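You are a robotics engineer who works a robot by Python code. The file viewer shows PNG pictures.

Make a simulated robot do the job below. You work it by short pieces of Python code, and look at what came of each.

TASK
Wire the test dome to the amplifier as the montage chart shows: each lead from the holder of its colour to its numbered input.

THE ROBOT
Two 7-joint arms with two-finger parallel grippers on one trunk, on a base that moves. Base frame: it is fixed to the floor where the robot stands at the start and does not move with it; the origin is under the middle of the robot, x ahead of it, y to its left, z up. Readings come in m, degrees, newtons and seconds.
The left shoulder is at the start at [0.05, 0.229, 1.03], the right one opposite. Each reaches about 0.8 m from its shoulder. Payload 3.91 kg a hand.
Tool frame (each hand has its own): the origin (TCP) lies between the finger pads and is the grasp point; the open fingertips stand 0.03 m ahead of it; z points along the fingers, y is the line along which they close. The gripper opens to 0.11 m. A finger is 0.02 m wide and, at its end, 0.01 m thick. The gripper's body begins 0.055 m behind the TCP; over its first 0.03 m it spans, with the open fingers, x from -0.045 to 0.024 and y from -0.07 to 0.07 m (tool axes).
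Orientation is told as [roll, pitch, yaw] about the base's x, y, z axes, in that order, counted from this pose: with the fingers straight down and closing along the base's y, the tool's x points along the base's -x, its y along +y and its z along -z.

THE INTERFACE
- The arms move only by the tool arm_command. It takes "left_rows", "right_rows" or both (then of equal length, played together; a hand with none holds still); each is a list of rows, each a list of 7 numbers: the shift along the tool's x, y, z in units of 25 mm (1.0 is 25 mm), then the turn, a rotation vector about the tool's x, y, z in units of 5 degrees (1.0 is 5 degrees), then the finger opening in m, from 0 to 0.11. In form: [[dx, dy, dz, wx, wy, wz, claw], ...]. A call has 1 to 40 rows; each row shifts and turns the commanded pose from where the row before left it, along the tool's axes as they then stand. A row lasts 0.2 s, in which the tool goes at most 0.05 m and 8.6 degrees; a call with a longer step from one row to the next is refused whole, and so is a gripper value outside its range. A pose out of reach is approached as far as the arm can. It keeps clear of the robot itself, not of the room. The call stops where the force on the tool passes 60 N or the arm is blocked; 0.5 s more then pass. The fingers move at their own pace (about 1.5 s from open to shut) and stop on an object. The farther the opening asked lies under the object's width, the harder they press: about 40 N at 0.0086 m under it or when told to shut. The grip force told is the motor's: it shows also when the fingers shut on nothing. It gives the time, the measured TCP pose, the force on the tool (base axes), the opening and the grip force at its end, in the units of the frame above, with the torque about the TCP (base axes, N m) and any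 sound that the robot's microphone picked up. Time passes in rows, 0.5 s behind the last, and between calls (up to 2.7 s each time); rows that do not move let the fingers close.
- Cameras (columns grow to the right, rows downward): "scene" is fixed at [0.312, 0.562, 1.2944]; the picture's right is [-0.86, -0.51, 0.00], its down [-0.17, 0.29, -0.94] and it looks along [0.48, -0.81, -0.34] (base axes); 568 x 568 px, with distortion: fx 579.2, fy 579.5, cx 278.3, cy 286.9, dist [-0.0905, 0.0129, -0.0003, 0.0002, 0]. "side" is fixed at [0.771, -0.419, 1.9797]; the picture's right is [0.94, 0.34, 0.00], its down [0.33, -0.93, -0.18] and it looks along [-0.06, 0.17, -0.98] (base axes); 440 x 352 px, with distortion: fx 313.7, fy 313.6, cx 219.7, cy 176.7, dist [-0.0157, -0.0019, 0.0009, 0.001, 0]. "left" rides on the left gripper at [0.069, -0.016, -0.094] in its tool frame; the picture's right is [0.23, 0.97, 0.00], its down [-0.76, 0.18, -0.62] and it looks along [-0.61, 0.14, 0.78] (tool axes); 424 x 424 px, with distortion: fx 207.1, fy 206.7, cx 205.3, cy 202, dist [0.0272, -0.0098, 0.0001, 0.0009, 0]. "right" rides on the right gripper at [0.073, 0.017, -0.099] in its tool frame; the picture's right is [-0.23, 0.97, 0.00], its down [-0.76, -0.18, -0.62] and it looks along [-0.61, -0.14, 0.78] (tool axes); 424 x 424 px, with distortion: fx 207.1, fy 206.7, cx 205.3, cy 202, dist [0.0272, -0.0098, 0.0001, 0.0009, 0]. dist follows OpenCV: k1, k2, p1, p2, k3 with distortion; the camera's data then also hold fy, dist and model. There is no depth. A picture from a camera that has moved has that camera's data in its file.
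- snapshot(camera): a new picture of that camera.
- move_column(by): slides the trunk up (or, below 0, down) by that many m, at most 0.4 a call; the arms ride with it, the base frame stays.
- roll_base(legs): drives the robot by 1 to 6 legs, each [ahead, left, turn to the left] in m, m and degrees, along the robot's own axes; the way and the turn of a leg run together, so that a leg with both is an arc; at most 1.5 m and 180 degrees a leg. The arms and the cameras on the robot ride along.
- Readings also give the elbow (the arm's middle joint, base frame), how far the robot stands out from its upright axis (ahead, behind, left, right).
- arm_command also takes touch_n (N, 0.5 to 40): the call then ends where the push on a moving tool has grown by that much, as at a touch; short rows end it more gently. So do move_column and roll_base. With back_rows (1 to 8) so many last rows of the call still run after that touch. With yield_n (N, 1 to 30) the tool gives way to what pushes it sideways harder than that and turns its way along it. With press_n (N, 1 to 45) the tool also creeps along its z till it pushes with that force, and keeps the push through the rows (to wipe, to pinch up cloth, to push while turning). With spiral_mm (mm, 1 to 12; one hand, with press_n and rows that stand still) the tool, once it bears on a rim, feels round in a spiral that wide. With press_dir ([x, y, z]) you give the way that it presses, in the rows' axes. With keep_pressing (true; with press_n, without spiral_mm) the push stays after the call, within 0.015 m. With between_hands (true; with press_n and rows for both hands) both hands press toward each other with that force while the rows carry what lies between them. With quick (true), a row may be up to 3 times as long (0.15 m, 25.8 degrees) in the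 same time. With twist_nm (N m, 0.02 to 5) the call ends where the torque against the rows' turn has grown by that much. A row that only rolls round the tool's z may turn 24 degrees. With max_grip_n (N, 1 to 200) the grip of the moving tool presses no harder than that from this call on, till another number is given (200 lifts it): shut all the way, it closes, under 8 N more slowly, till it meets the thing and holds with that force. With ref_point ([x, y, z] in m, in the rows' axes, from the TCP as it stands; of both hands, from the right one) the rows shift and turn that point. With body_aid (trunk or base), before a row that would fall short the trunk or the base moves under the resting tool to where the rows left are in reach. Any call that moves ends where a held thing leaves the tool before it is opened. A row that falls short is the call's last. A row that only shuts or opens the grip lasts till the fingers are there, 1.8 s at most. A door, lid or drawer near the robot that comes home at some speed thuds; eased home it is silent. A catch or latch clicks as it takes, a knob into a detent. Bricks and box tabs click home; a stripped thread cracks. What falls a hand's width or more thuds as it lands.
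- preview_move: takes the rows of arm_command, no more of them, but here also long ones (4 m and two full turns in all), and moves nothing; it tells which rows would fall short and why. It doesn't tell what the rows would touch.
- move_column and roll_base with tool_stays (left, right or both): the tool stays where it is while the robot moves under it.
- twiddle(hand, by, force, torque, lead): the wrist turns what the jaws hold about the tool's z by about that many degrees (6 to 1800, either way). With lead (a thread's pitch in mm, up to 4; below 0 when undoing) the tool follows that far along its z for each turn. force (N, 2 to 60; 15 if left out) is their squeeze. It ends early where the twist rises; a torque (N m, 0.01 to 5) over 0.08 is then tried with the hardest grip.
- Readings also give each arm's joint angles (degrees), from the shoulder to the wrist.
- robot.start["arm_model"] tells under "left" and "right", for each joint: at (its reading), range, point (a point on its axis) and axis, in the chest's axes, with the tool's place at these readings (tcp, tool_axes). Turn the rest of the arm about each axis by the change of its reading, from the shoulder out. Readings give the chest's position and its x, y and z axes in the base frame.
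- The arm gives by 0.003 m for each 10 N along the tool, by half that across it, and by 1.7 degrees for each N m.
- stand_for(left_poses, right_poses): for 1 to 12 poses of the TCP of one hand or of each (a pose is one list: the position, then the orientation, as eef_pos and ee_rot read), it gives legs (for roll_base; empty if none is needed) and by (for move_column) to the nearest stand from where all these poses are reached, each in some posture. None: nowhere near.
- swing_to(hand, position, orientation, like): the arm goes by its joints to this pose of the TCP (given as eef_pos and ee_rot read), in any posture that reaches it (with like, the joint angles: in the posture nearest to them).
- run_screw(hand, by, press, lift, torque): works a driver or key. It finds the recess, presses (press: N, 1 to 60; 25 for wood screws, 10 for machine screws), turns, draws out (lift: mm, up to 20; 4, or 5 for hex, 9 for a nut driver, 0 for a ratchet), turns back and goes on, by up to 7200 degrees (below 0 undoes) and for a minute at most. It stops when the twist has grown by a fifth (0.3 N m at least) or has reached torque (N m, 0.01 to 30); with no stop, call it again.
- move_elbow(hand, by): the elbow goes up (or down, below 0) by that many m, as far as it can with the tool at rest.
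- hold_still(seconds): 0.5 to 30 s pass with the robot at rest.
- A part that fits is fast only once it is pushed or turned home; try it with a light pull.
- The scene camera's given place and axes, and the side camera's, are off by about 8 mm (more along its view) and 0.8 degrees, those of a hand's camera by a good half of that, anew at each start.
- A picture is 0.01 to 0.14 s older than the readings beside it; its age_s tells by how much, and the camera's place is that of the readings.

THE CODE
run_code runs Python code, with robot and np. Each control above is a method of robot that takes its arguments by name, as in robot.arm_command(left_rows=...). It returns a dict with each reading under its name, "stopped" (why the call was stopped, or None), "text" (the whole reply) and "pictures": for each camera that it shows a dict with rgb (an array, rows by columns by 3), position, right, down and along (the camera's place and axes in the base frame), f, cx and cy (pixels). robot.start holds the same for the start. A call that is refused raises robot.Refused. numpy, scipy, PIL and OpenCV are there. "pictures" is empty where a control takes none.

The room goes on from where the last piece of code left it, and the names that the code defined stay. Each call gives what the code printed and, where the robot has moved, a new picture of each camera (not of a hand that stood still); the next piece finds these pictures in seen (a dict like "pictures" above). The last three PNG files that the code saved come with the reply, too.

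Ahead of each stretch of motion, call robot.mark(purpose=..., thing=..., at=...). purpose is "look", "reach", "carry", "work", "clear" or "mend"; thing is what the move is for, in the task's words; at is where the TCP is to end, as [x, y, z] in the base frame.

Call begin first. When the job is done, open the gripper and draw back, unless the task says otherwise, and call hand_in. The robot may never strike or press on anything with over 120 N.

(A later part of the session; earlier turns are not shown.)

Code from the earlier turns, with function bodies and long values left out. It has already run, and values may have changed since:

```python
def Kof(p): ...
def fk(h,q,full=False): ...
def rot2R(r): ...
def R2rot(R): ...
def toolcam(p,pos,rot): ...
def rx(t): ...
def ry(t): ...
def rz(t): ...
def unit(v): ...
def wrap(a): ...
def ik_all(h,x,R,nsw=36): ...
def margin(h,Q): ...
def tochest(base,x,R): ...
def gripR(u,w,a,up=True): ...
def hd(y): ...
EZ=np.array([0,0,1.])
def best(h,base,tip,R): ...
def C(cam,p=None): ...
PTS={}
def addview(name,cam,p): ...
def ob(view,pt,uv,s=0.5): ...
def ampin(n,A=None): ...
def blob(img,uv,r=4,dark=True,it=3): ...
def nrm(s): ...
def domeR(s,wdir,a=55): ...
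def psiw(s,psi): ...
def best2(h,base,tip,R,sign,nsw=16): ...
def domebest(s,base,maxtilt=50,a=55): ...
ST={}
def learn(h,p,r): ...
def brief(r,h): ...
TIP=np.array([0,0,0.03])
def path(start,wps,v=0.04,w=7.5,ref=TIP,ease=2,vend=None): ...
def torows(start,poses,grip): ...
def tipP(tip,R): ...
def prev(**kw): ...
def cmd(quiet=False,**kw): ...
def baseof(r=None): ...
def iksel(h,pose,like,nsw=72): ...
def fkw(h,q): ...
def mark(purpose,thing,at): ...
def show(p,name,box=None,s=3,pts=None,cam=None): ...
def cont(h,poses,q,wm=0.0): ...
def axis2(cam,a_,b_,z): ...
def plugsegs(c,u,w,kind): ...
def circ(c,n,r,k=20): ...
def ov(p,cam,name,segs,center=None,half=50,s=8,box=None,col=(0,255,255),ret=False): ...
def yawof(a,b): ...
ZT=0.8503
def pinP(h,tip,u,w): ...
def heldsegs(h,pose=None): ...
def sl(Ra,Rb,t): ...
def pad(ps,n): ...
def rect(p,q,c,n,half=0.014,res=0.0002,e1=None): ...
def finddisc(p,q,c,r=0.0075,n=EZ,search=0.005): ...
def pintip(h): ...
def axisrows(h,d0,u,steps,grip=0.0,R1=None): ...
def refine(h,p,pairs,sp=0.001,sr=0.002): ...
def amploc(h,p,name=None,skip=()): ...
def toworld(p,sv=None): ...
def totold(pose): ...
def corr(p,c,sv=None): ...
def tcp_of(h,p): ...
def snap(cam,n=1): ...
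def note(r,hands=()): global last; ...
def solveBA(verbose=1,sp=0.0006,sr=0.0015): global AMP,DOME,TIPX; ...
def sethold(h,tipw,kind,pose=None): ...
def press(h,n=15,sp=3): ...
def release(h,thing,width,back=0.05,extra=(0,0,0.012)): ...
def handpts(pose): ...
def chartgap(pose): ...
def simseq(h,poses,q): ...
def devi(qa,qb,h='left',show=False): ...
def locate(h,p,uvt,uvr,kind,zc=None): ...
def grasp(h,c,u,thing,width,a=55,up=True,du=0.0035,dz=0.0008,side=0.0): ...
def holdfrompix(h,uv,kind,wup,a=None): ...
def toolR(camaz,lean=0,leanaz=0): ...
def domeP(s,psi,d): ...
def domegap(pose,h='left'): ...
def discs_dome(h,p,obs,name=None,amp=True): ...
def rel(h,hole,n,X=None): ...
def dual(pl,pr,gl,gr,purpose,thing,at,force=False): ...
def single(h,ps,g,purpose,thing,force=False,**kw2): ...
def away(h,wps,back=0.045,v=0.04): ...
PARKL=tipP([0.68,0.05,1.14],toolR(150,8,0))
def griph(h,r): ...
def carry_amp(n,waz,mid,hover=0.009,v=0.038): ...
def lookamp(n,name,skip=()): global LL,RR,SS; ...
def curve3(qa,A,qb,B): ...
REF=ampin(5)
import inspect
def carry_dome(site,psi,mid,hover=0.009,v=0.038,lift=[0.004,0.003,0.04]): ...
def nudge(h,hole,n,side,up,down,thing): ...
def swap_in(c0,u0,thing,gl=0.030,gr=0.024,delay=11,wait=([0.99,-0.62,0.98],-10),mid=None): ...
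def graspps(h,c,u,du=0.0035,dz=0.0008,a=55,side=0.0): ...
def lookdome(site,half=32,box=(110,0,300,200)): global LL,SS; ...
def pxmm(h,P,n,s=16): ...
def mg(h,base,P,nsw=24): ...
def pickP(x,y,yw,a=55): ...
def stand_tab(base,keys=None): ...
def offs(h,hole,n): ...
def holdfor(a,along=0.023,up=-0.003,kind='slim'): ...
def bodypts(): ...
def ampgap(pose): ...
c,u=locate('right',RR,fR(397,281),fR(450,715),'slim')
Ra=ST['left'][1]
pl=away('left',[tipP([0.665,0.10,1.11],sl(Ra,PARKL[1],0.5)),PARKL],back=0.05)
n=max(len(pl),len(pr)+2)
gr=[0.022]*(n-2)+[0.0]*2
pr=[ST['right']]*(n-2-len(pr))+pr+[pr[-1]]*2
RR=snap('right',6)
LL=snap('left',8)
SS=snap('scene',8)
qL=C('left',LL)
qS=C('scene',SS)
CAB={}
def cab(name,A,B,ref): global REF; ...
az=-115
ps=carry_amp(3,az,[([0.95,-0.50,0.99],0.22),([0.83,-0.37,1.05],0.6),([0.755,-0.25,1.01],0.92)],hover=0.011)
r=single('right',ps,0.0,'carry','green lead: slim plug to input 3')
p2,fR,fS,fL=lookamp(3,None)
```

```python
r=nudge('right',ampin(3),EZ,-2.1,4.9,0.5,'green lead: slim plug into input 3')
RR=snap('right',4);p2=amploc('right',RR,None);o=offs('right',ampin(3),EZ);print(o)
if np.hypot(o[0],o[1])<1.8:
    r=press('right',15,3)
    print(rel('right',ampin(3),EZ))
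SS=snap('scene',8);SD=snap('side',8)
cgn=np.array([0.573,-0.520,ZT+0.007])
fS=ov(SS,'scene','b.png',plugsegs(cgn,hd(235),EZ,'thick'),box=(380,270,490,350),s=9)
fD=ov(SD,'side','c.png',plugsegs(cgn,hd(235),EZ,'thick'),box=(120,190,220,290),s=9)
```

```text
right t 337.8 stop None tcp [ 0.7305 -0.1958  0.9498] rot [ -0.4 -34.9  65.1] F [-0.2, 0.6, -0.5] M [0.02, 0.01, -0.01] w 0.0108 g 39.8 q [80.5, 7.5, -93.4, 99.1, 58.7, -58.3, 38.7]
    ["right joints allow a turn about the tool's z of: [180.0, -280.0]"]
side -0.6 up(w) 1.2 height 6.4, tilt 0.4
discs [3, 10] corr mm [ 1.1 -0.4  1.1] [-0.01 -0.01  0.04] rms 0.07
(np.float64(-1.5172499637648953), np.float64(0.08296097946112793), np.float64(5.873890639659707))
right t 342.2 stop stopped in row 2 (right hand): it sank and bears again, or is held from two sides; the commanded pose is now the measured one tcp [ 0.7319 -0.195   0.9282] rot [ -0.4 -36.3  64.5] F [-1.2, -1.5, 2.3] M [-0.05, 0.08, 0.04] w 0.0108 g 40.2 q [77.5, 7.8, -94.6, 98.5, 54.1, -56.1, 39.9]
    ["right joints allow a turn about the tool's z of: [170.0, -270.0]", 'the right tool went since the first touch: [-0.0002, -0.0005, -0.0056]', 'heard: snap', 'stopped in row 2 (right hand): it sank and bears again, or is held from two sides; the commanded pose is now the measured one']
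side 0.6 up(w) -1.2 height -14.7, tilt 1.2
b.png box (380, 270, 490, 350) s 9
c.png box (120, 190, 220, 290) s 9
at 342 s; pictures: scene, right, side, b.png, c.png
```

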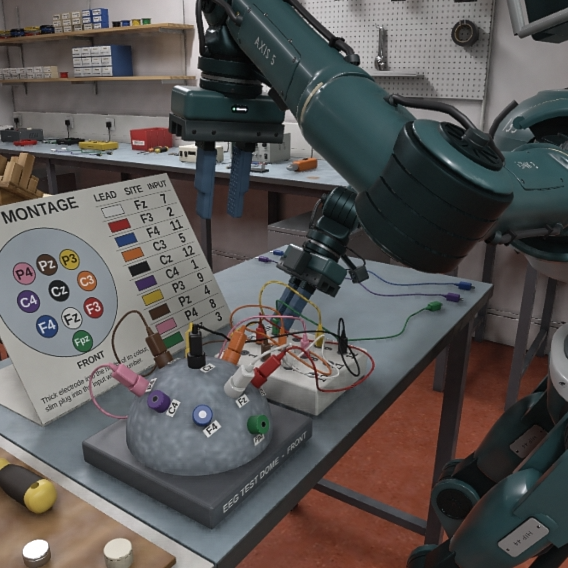

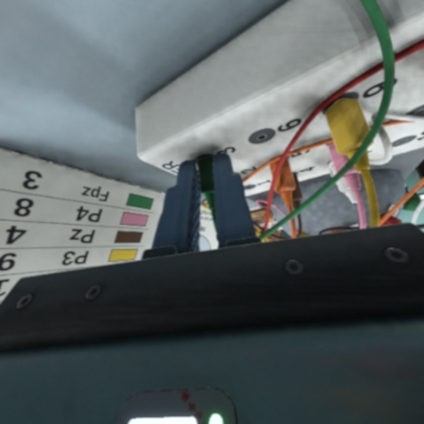

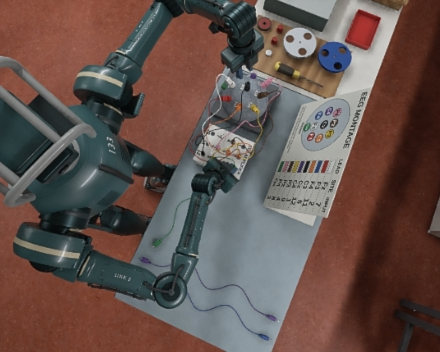

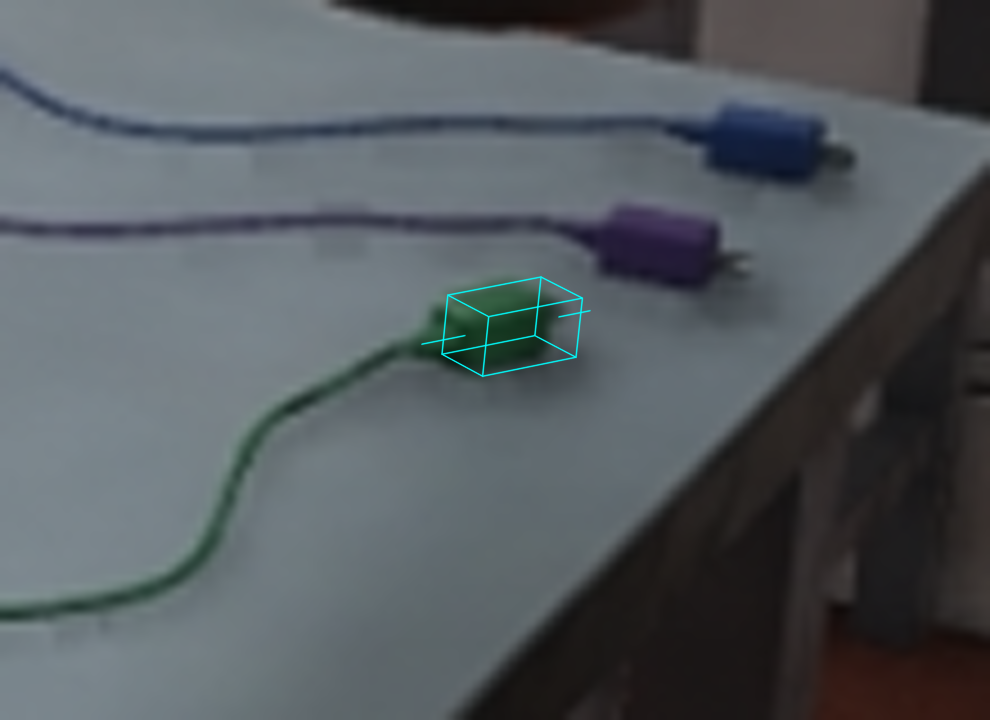

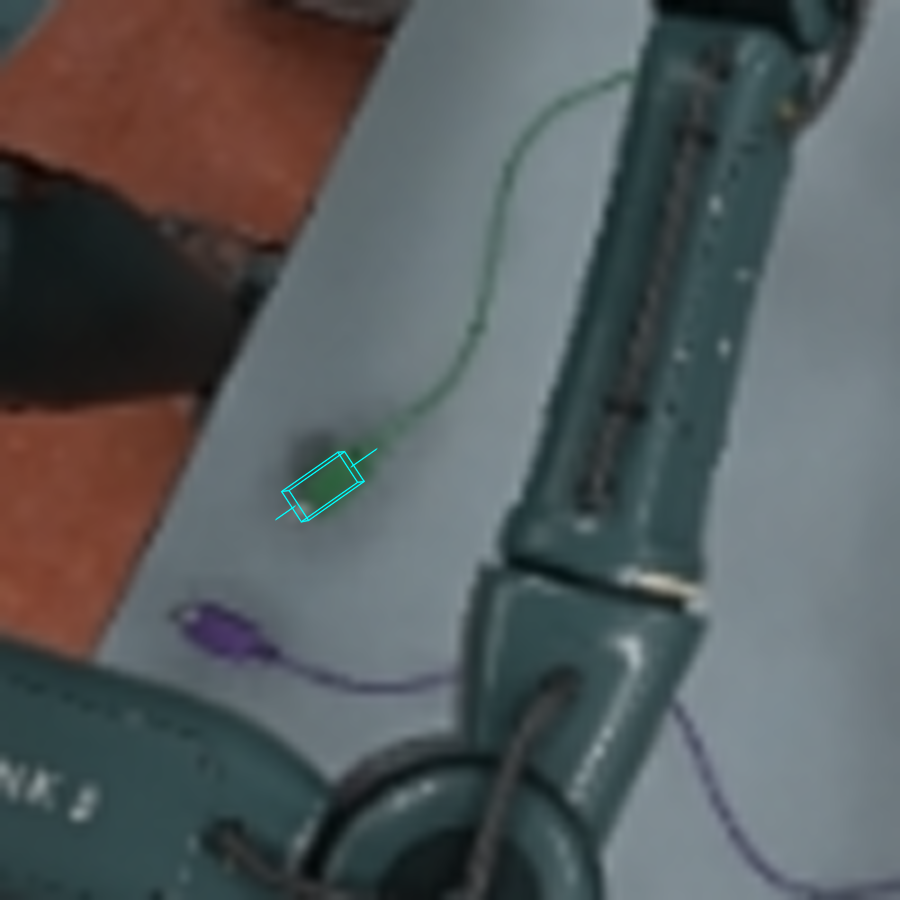

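```python
cpu=np.array([1.036,-0.6145,ZT+0.0055]);upu=hd(-5);Rr=gripR(upu,EZ,55);Rr0=ST['right'][1];Hr=cpu-0.012*upu+[0,0,0.032]
pr=away('right',[tipP([0.745,-0.29,1.0],sl(Rr0,Rr,0.2)),tipP([0.89,-0.51,1.0],sl(Rr0,Rr,0.7)),tipP(Hr+[-0.03,0.005,0.04],Rr),tipP(Hr,Rr)],v=0.042,back=0.06)
c0=np.array([0.577,-0.518,ZT+0.007]);u0=hd(238);Rb=gripR(u0,EZ,55);Ra=ST['left'][1];H=c0-0.01*u0+[0,0,0.034]
wl=[tipP([0.67,-0.18,1.11],sl(Ra,Rb,0.5)),tipP([0.615,-0.44,1.0],sl(Ra,Rb,0.95)),tipP(H,Rb)]
pl=[ST['left']]*10+path(ST['left'],wl,v=0.04)
print(simseq('left',pl[10::2],np.array(r['left_joint angles'])))
r=dual(pl,pr,0.028,0.024,'reach','green lead: thick electrode',pl[-1][0])
LL=snap('left',6);print(r['left_elbow'])
fL=ov(LL,'left','a.png',plugsegs(c0,u0,EZ,'thick'),box=(140,100,280,240),s=7)
SS=snap('scene',4);show(SS,'b.png',box=(220,260,480,430),s=4)
```

```text
(9, array([  84.,   11., -111.,  102.,  135.,  -33.,  108.]), 17)
rows 30 23 hand gap 0.178 chart 0.133
preview: every row is in reach
left t 348.9 stop None tcp [ 0.5984 -0.489   0.9082] rot [-0.4 55.  57.7] F [-0.3, 0.0, 0.5] M [-0.03, 0.06, 0.02] w 0.0278 g 0.0 q [75.8, 12.6, -104.6, 100.7, 122.5, -37.3, 114.7]
    ["left joints allow a turn about the tool's z of: [290.0, -80.0]", "right joints allow a turn about the tool's z of: [350.0, -110.0]"]
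right t 348.9 stop None tcp [ 0.9983 -0.6103  0.9037] rot [ -0.   54.9 174.8] F [-0.2, -0.6, 0.1] M [-0.02, -0.04, 0.0] w 0.0239 g 0.2 q [90.8, 41.0, -122.6, 84.0, 23.3, -42.6, -79.1]
    ["left joints allow a turn about the tool's z of: [290.0, -80.0]", "right joints allow a turn about the tool's z of: [350.0, -110.0]"]
[0.6487, -0.0688, 1.0954]
a.png box (140, 100, 280, 240) s 7
at 349 s; pictures: scene, right, left, side, a.png, b.png
```

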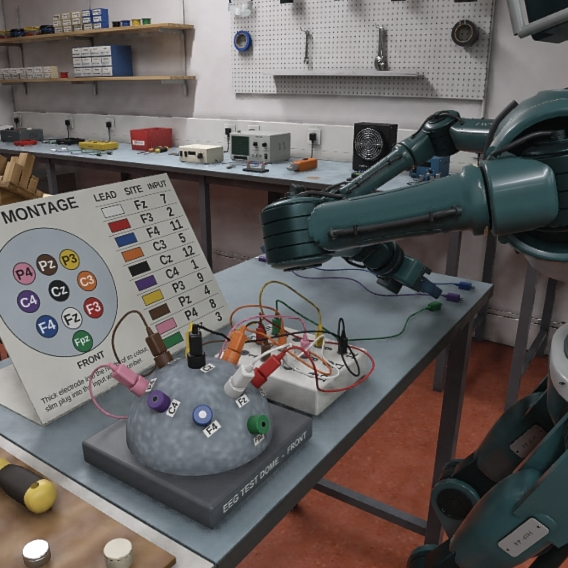

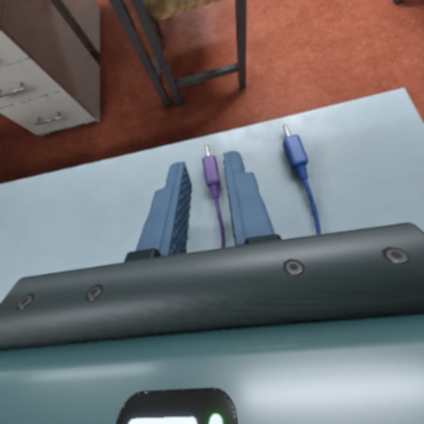

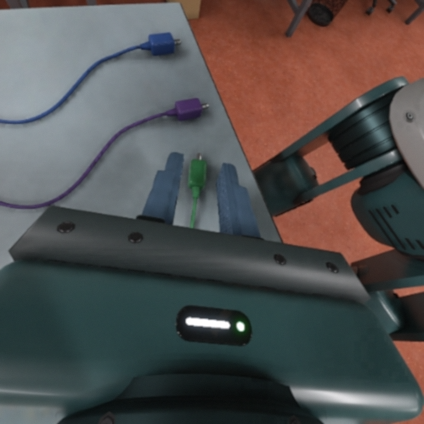

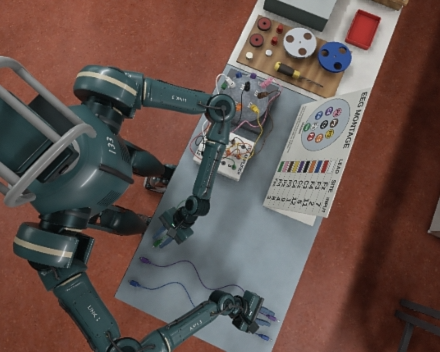

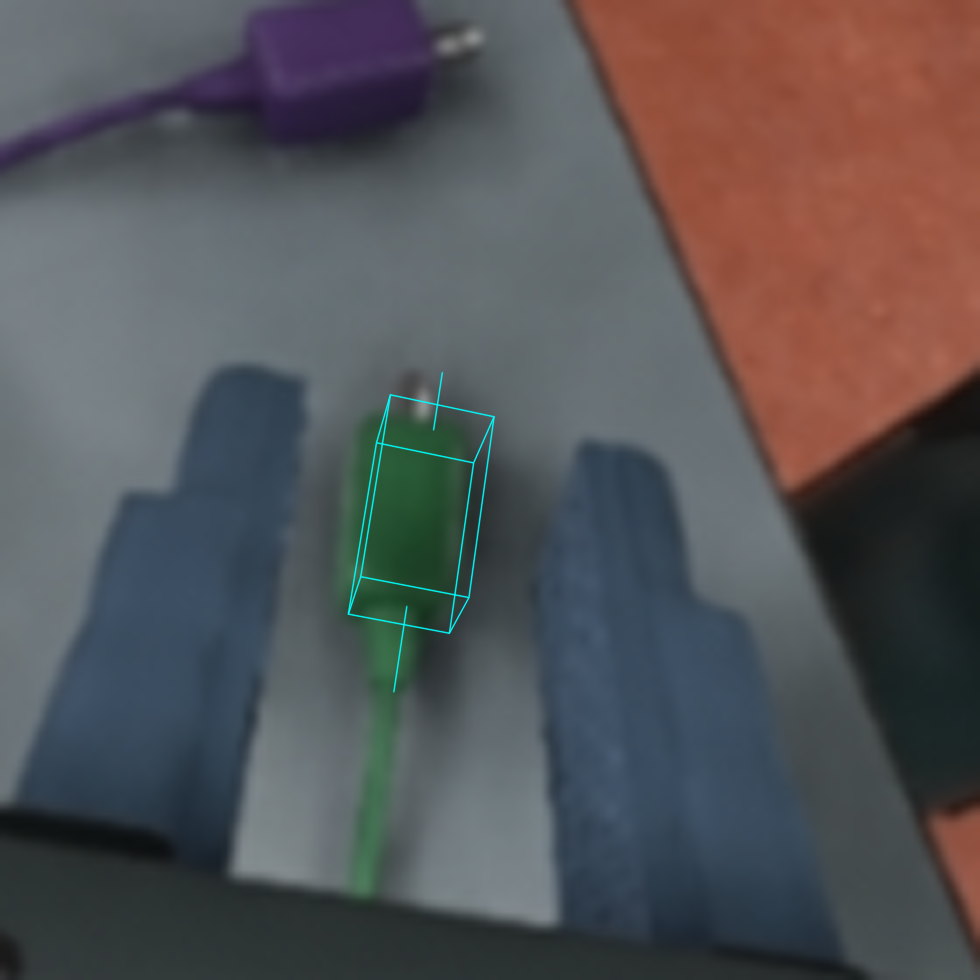

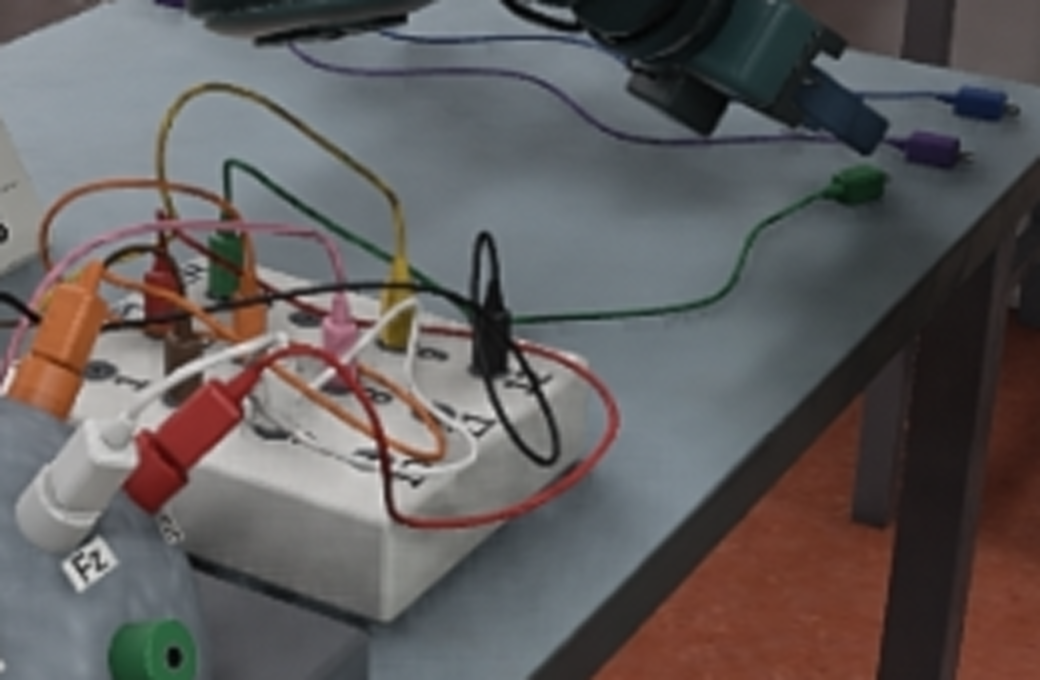

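```python
c,u=locate('left',LL,fL(417,371),fL(388,684),'thick')
r=grasp('left',c,hd(239),'green lead: thick electrode',0.027,du=0.003)
hh=griph('left',r);print(r['left_elbow'])
LL=snap('left',8)
fL=ov(LL,'left','a.png',plugsegs(c,u,EZ,'thick'),box=(165,130,245,220),s=11)
```

```text
centre [ 0.5788 -0.5192  0.8573] yaw -118.7 length 45.5 of 47.0
left t 351.0 stop None tcp [ 0.5878 -0.5002  0.8774] rot [ 0.  54.8 59.1] F [0.5, 0.7, 0.4] M [0.0, 0.03, -0.02] w 0.0139 g 39.7 q [72.5, 10.1, -107.0, 98.2, 119.8, -34.1, 115.1]
    ["left joints allow a turn about the tool's z of: [290.0, -80.0]"]
tip-T [-2.1  0.6  0.8]
tip heights 9.8 8.9
[0.6434, -0.0796, 1.0751]
a.png box (165, 130, 245, 220) s 11
at 351 s; pictures: scene, left, side, a.png
```

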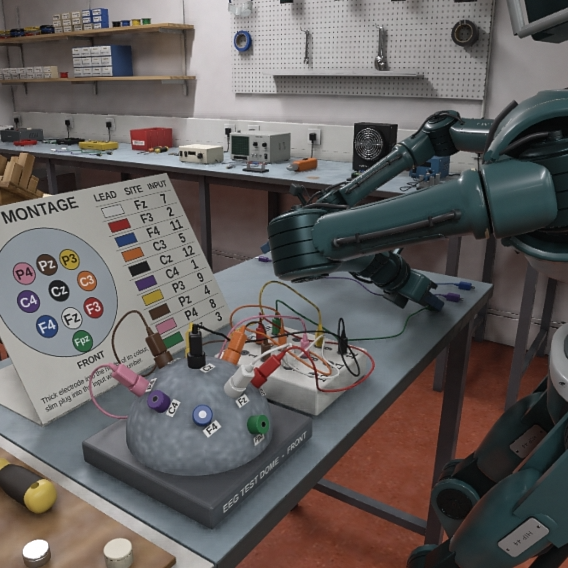

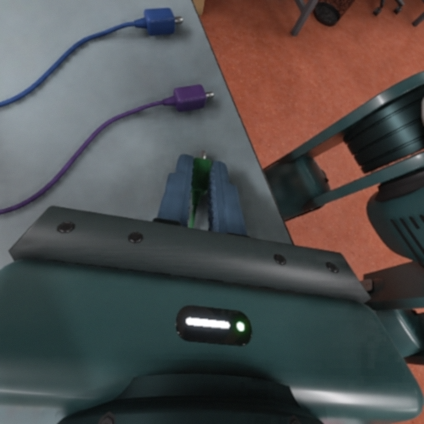

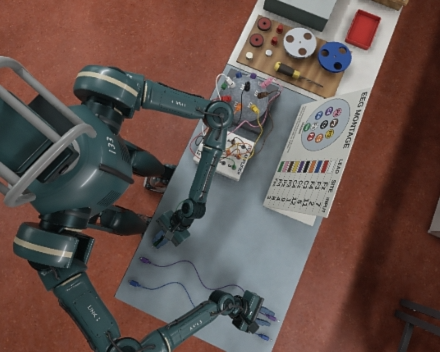

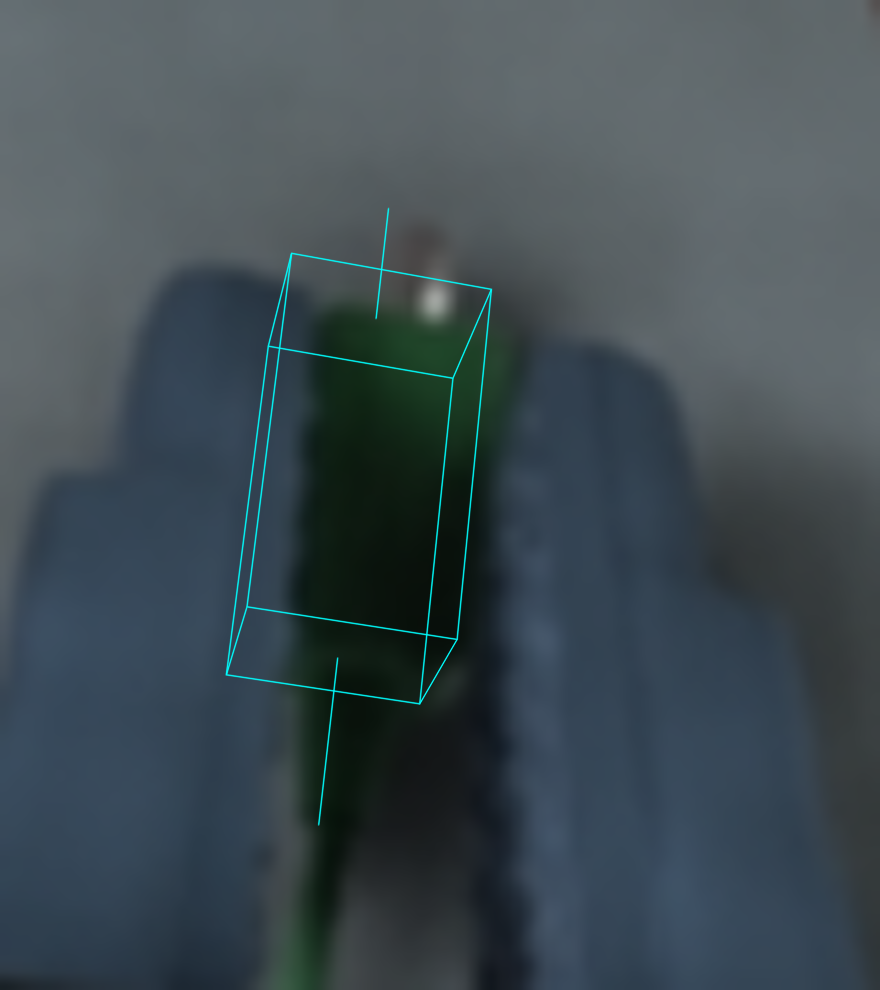

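```python
holdfrompix('left',fL(425,230),'thick',-0.0018)
ql=np.array(r['left_joint angles']);x,Ra=ST['left'];T0=x+Ra@TIP;res={}
for psi in (50,65,80):
  for k,(R1,p1,R2,p2_) in enumerate([(toolR(175,30,200),[0.64,-0.19,1.07],toolR(95,12,-60),[0.585,0.05,1.075]),(toolR(170,25,190),[0.66,-0.17,1.08],toolR(85,20,-70),[0.58,0.09,1.07])]):
    Pe=domeP('Fpz',psi,0.009);Rb=Pe[1]
    wps=[tipP(T0+[0.004,0.005,0.04],Ra),tipP([0.615,-0.40,0.99],sl(Ra,R1,0.35)),tipP(p1,R1),tipP(p2_,R2),tipP([0.535,0.125,0.99],sl(R2,Rb,0.85)),domeP('Fpz',psi,0.035),Pe]
    ps=path(ST['left'],wps,v=0.036);res[psi,k]=ps
    q2=cont('left',ps[::2]+[ps[-1]],ql);print(psi,k,len(ps),[round(margin('left',q[None])[0]) if q is not None else None for q in q2],q2[-1].round(),Rb[:,2].round(2))
```

```text
hold tip [ 8.1 -0.1 44.6] along 16.6 up -1.8 u [ 0.5765 -0.      0.8171]
50 0 37 [33, 36, 36, 33, 32, 19, 17, 19, 20, 16, 12, 10, 20, 20, 20, 18, 14, 4, 4, 4] [ 143.  142. -120.  115.   99.  -89. -168.] [ 0.57 -0.47 -0.67]
50 1 37 [33, 36, 36, 34, 29, 18, 16, 20, 20, 17, 11, 9, 15, 20, 28, 21, 15, 4, 4, 4] [ 143.  142. -120.  115.   99.  -89. -168.] [ 0.57 -0.47 -0.67]
65 0 36 [33, 36, 35, 33, 32, 21, 17, 19, 17, 16, 13, 6, 9, 17, 22, 15, 11, 6, 7] [ 135.  140. -122.  110.  112.  -81. -165.] [ 0.62 -0.56 -0.55]
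65 1 37 [33, 36, 36, 34, 29, 19, 16, 19, 19, 17, 11, 8, 10, 16, 23, 21, 14, 7, 7, 7] [ 135.  140. -122.  110.  112.  -81. -165.] [ 0.62 -0.56 -0.55]
80 0 36 [33, 36, 36, 33, 32, 22, 17, 19, 20, 16, 13, 1, 9, 18, 21, 13, 11, 7, 8] [ 128.  138. -124.  105.  126.  -73. -164.] [ 0.67 -0.61 -0.42]
80 1 36 [33, 36, 36, 34, 28, 18, 16, 17, 20, 16, 12, 6, 7, 16, 23, 16, 12, 7, 8] [ 128.  138. -124.  105.  126.  -73. -164.] [ 0.67 -0.61 -0.42]
at 351 s; pictures: none, as the robot has not moved
```

```python
B0=baseof();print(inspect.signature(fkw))
for psi in (60,75,90,105,120):
    xc,Rc=tochest(B0,*domeP('Fpz',psi,0.0));Q=ik_all('left',xc,Rc,36);Q=Q[Q[:,5]<0];m=margin('left',Q)
    print('psi',psi,'z',domeP('Fpz',psi,0)[1][:,2].round(2))
    for i in np.argsort(Q[:,0]):
        if m[i]>3: print('   ',Q[i].round(),round(m[i]))
```

```text
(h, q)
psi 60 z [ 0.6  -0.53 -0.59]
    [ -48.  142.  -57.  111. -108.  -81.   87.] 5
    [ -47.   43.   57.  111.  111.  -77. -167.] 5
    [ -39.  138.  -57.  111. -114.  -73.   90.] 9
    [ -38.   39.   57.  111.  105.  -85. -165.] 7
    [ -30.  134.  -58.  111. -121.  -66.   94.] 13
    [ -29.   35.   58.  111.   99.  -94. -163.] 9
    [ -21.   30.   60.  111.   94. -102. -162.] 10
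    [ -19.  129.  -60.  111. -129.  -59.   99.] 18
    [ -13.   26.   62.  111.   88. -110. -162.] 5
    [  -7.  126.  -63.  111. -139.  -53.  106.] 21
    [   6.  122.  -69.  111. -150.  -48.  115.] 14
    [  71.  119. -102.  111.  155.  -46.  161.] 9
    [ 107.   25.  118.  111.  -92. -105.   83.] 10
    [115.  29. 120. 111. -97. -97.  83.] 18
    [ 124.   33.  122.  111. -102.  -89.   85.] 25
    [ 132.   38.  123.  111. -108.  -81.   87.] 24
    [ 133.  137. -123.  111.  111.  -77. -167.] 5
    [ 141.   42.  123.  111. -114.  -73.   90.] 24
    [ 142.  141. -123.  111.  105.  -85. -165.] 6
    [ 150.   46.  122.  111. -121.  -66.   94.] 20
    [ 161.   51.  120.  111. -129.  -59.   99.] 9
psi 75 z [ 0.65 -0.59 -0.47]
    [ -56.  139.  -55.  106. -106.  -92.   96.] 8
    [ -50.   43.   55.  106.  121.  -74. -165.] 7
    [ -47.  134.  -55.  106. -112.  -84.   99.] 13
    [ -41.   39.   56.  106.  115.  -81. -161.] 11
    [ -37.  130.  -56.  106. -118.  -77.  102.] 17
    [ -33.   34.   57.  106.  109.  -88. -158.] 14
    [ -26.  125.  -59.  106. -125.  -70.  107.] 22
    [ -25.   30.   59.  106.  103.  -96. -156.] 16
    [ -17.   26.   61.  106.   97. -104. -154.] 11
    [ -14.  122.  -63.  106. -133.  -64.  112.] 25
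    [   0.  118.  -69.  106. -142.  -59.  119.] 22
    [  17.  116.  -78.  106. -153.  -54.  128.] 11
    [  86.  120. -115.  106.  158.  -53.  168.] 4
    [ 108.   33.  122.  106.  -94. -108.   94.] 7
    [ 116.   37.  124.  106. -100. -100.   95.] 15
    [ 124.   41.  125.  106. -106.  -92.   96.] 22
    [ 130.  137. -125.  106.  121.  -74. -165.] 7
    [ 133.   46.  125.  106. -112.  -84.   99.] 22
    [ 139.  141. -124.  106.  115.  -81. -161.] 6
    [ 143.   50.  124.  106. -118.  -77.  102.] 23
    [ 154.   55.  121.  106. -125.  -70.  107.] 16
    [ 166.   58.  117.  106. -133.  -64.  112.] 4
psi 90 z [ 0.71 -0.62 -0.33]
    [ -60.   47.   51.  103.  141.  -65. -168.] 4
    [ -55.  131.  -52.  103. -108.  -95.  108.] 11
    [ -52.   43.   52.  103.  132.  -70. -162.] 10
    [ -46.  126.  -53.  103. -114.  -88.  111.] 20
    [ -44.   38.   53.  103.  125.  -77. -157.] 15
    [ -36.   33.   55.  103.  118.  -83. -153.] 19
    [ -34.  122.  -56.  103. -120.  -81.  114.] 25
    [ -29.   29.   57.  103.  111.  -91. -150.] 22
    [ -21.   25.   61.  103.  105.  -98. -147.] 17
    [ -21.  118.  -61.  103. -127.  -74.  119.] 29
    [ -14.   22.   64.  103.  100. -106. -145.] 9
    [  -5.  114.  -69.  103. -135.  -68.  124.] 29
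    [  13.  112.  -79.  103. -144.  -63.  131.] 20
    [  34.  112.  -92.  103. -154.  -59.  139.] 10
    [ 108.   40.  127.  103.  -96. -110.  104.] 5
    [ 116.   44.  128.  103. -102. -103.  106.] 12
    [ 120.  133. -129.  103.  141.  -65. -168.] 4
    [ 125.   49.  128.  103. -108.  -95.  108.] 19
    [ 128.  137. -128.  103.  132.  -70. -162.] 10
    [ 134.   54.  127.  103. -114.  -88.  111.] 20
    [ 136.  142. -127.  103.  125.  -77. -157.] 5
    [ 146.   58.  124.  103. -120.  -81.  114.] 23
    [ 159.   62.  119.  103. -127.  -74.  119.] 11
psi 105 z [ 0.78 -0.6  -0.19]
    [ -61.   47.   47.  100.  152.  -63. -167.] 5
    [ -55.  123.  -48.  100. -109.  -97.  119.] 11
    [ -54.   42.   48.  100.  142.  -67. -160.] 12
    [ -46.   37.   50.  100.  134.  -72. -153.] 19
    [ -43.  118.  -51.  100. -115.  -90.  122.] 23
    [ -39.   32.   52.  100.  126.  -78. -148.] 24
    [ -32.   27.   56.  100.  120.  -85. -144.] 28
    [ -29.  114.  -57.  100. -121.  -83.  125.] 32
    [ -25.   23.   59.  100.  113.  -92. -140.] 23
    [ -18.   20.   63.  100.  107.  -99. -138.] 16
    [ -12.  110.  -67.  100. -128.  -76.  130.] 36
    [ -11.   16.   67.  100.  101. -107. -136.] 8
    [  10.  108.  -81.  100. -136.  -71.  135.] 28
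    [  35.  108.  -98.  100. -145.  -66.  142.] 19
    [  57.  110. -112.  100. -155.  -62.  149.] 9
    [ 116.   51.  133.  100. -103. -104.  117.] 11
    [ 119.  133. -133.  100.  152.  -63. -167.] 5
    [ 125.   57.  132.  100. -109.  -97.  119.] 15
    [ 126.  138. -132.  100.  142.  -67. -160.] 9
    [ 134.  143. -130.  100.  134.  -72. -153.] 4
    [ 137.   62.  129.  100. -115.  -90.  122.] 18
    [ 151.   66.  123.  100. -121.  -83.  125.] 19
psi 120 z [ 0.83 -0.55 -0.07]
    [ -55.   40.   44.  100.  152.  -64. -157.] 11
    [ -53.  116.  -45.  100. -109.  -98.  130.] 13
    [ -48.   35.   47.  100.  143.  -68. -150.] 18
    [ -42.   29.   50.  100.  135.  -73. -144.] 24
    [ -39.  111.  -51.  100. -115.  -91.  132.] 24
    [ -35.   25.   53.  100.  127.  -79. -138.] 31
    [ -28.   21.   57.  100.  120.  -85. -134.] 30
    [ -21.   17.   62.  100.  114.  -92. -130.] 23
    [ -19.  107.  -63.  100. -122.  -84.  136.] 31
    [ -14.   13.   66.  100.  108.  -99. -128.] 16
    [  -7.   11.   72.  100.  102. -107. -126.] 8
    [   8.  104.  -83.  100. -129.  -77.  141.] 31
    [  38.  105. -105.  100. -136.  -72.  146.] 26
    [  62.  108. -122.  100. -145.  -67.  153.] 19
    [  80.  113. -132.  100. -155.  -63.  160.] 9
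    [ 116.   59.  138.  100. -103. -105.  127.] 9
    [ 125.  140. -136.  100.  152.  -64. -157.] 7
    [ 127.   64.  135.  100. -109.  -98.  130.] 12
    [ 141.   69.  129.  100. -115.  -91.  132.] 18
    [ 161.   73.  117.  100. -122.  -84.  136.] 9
at 351 s; pictures: none, as the robot has not moved
```

```python
psi=88;Pe=domeP('Fpz',psi,0.009);Rb=Pe[1];res={}
for k,(R1,p1,R2,p2_,p3,t3) in enumerate([
   (toolR(180,30,200),[0.65,-0.19,1.07],toolR(110,10,-110),[0.60,0.07,1.075],[0.535,0.13,0.99],0.75),
   (toolR(180,30,200),[0.65,-0.19,1.07],toolR(120,15,-130),[0.59,0.07,1.08],[0.535,0.14,1.0],0.65),
   (toolR(175,28,200),[0.66,-0.17,1.08],toolR(105,15,-100),[0.60,0.10,1.08],[0.535,0.14,0.99],0.75)]):
    wps=[tipP(T0+[0.004,0.005,0.04],Ra),tipP([0.615,-0.40,0.99],sl(Ra,R1,0.35)),tipP(p1,R1),tipP(p2_,R2),tipP(p3,sl(R2,Rb,t3)),domeP('Fpz',psi,0.035),Pe]
    ps=path(ST['left'],wps,v=0.038,w=8);res[k]=ps
    q2=cont('left',ps[::2]+[ps[-1]],ql);print(k,len(ps),[round(margin('left',q[None])[0]) if q is not None else None for q in q2],q2[-1].round())
    if k==0: print(np.array(q2).round())
    if len(ps)<=40: prev(left_rows=torows(ST['left'],ps,0.0))
```

```text
0 34 [33, 36, 35, 32, 29, 18, 19, 18, 14, 9, 2, 17, 26, 19, 14, 12, 8, 9] [ 127.  138. -126.  104.  131.  -72. -163.]
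[[  75.   10. -108.  100.  122.  -33.  116.]
 [  81.   13. -101.  103.  123.  -42.  116.]
 [  86.   21.  -97.  105.  129.  -56.  106.]
 [  90.   28.  -92.  105.  132.  -71.   96.]
 [  93.   34.  -88.  104.  133.  -86.   85.]
 [ 100.   40.  -90.  103.  133.  -97.   69.]
 [ 119.   47. -110.  106.  135.  -96.   44.]
 [ 130.   55. -122.  109.  131.  -97.   21.]
 [ 143.   65. -133.  112.  125.  -98.   -1.]
 [ 145.   78. -129.  113.  116. -106.  -21.]
 [  76.   89.  -53.  112.  109. -113.  -41.]
 [  72.  103.  -54.  115.  112.  -98.  -63.]
 [  81.  117.  -68.  118.  116.  -83.  -85.]
 [  92.  128.  -85.  118.  120.  -75. -109.]
 [  98.  133.  -98.  113.  129.  -69. -135.]
 [ 101.  135. -111.  108.  141.  -65. -160.]
 [ 125.  139. -124.  104.  132.  -73. -163.]
 [ 127.  138. -126.  104.  131.  -72. -163.]]
preview: every row is in reach
1 34 [33, 36, 35, 32, 29, 18, 16, 18, 12, 5, -1, 12, 24, 18, 13, 12, 8, 9] [ 127.  138. -126.  104.  131.  -72. -163.]
preview: every row is in reach
2 34 [33, 36, 35, 32, 29, 18, 17, 18, 14, 9, -10, 0, 14, 22, 14, 12, 8, 9] [ 127.  138. -126.  104.  131.  -72. -163.]
preview: every row is in reach
at 351 s; pictures: scene, side
```

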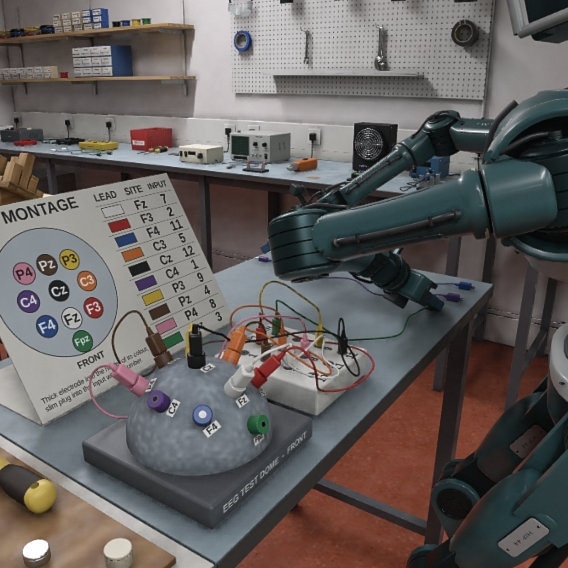

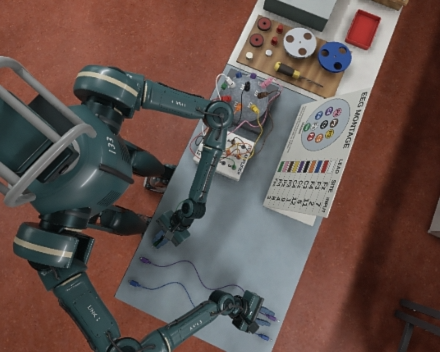

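```python
R1=toolR(172,18,205);R2=toolR(105,8,-40)
wps=[tipP(T0+[0.004,0.005,0.04],Ra),tipP([0.615,-0.40,0.99],sl(Ra,R1,0.32)),tipP([0.65,-0.19,1.07],R1),tipP([0.595,0.06,1.07],R2),tipP([0.535,0.125,0.99],sl(R2,Rb,0.75)),domeP('Fpz',psi,0.035),Pe]
ps=path(ST['left'],wps,v=0.038,w=8)
q2=cont('left',ps[::2]+[ps[-1]],ql);m=[round(margin('left',q[None])[0]) for q in q2];print(m)
if min(m)>=7:
    r=single('left',ps,0.0,'carry','green lead: thick electrode to holder Fpz')
    fL,fS=lookdome('Fpz',box=(100,0,320,220))
    SD=snap('side',6);show(SD,'c.png',box=(150,30,300,200),s=6)
```

```text
[33, 36, 37, 36, 31, 19, 18, 17, 19, 10, 7, 15, 20, 13, 11, 8, 9, 9]
rows 33 chart 0.239
preview: every row is in reach
left t 358.0 stop None tcp [0.5543 0.1142 0.9441] rot [  68.4  -12.2 -126.6] F [0.1, -0.4, -0.3] M [0.04, 0.01, 0.0] w 0.0139 g 40.2 q [134.1, 141.3, -125.6, 102.6, 124.6, -77.3, -158.4]
    ["left joints allow a turn about the tool's z of: [10.0, -360.0]"]
side 2.4 up(w) 1.0 height 7.9, tilt 0.6
a.png box (100, 0, 320, 220) s 5
b.png box (241, 390, 305, 454) s 14
at 358 s; pictures: scene, left, side, a.png, b.png, c.png
```

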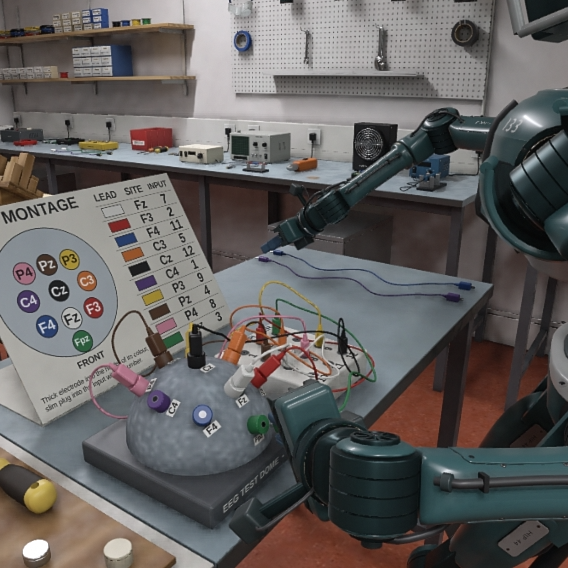

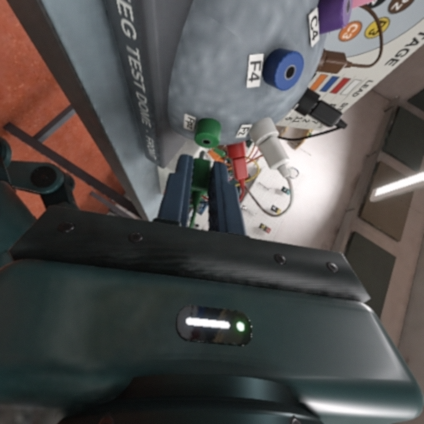

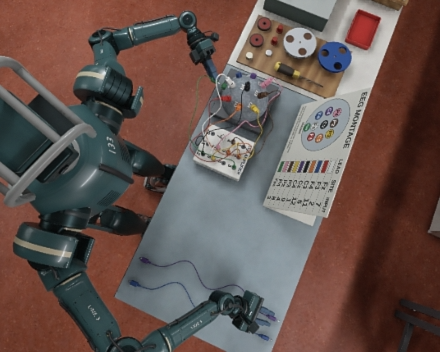

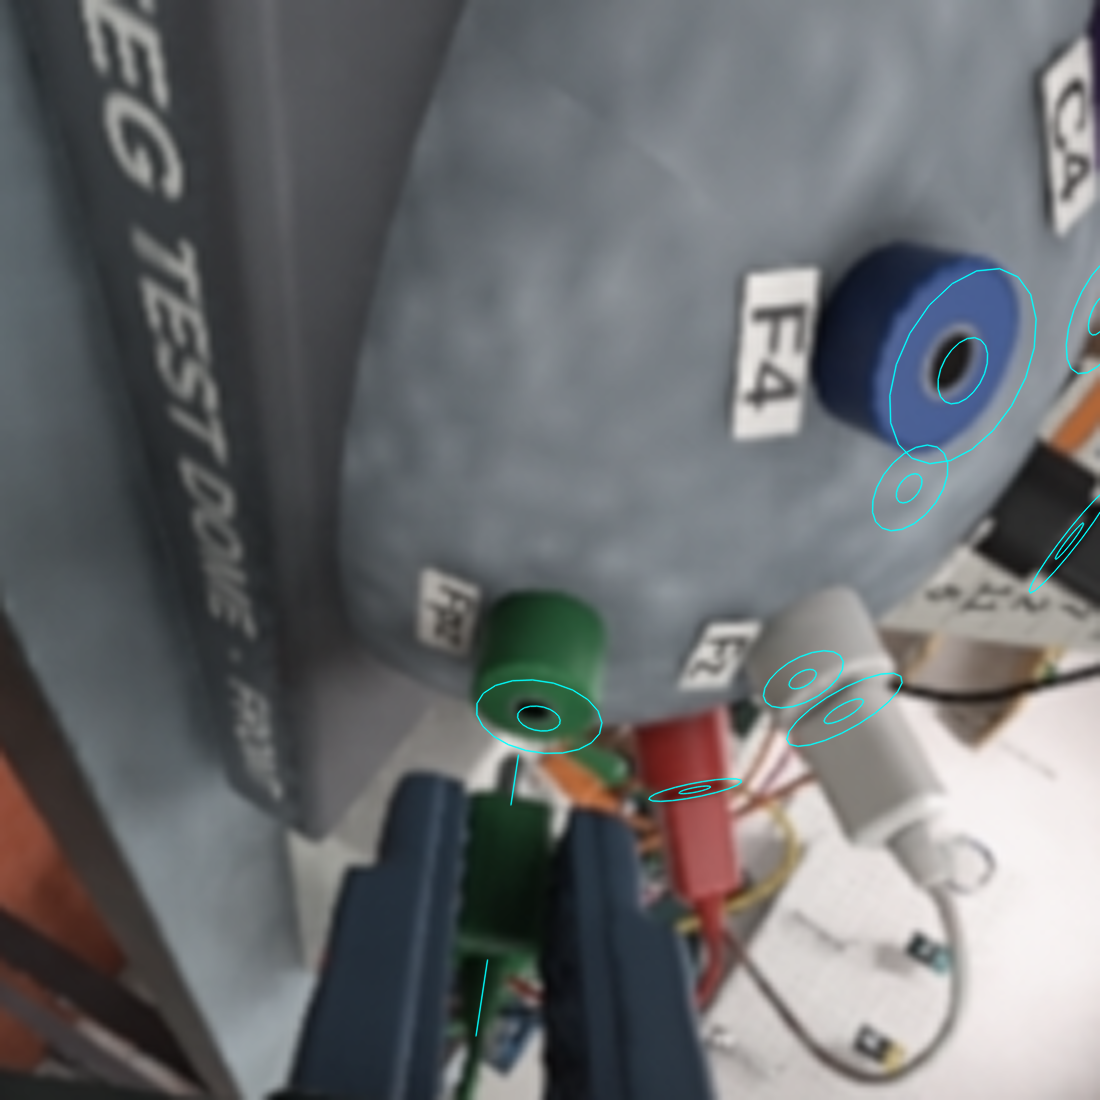

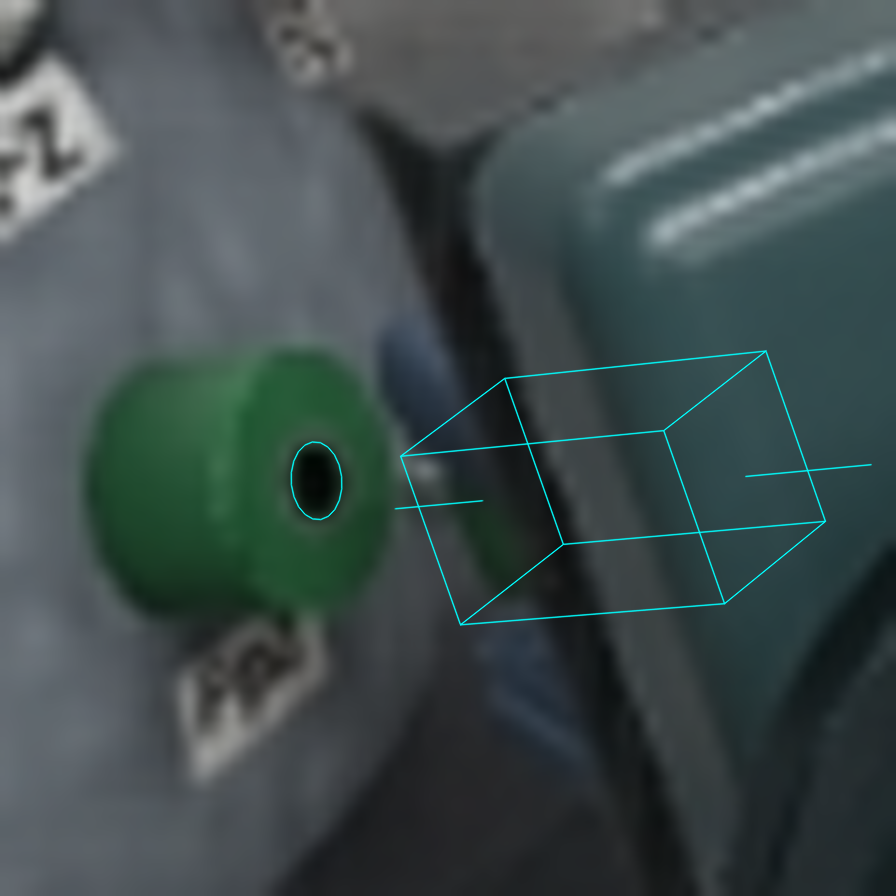

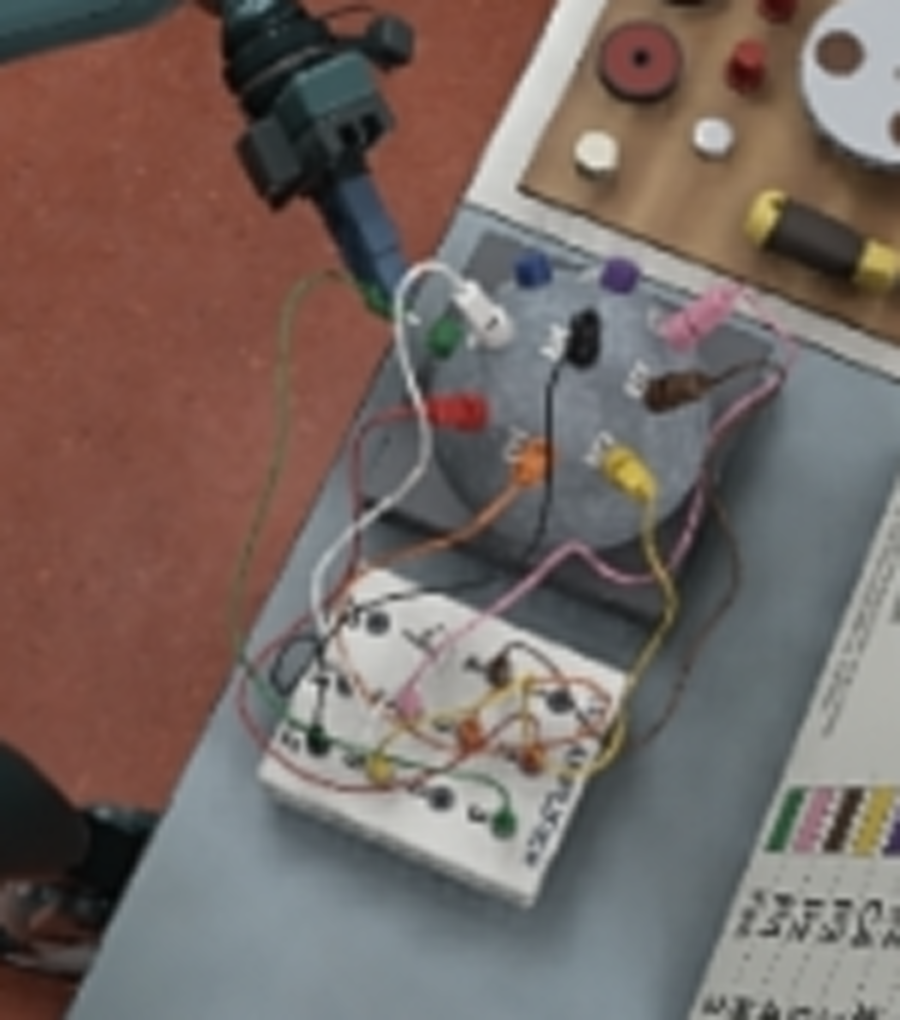

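```python
p2=discs_dome('left',LL,{'Fpz':fL(534,711),'F4':fL(954,364)},amp=False)
print(rel('left',PTS['Fpz'],nrm('Fpz')))
fS=ov(SS,'scene','b.png',heldsegs('left')+circ(PTS['Fpz'],nrm('Fpz'),0.003)+circ(PTS['Fpz'],nrm('Fpz'),0.0103),center=PTS['Fpz']+0.012*nrm('Fpz'),half=25,s=16)
pxmm('left',PTS['Fpz'],nrm('Fpz'))
SD=snap('side',12);fD=ov(SD,'side','c.png',heldsegs('left')+circ(PTS['Fpz'],nrm('Fpz'),0.0103),center=PTS['Fpz']+0.012*nrm('Fpz'),half=16,s=26)
```

```text
discs [] corr [ 0.7  1.1 -0.6] [-0.03  0.02  0.01] rms 0.09
side 1.5 up(w) 1.4 height 9.1, tilt 0.6
b.png box (246, 398, 296, 448) s 16
px per mm: side [[ 4.664  13.4326]] up [[-8.5431  6.325 ]] n [[10.937  -0.8865]]
c.png box (202, 66, 234, 98) s 26
at 358 s; pictures: b.png, c.png
```

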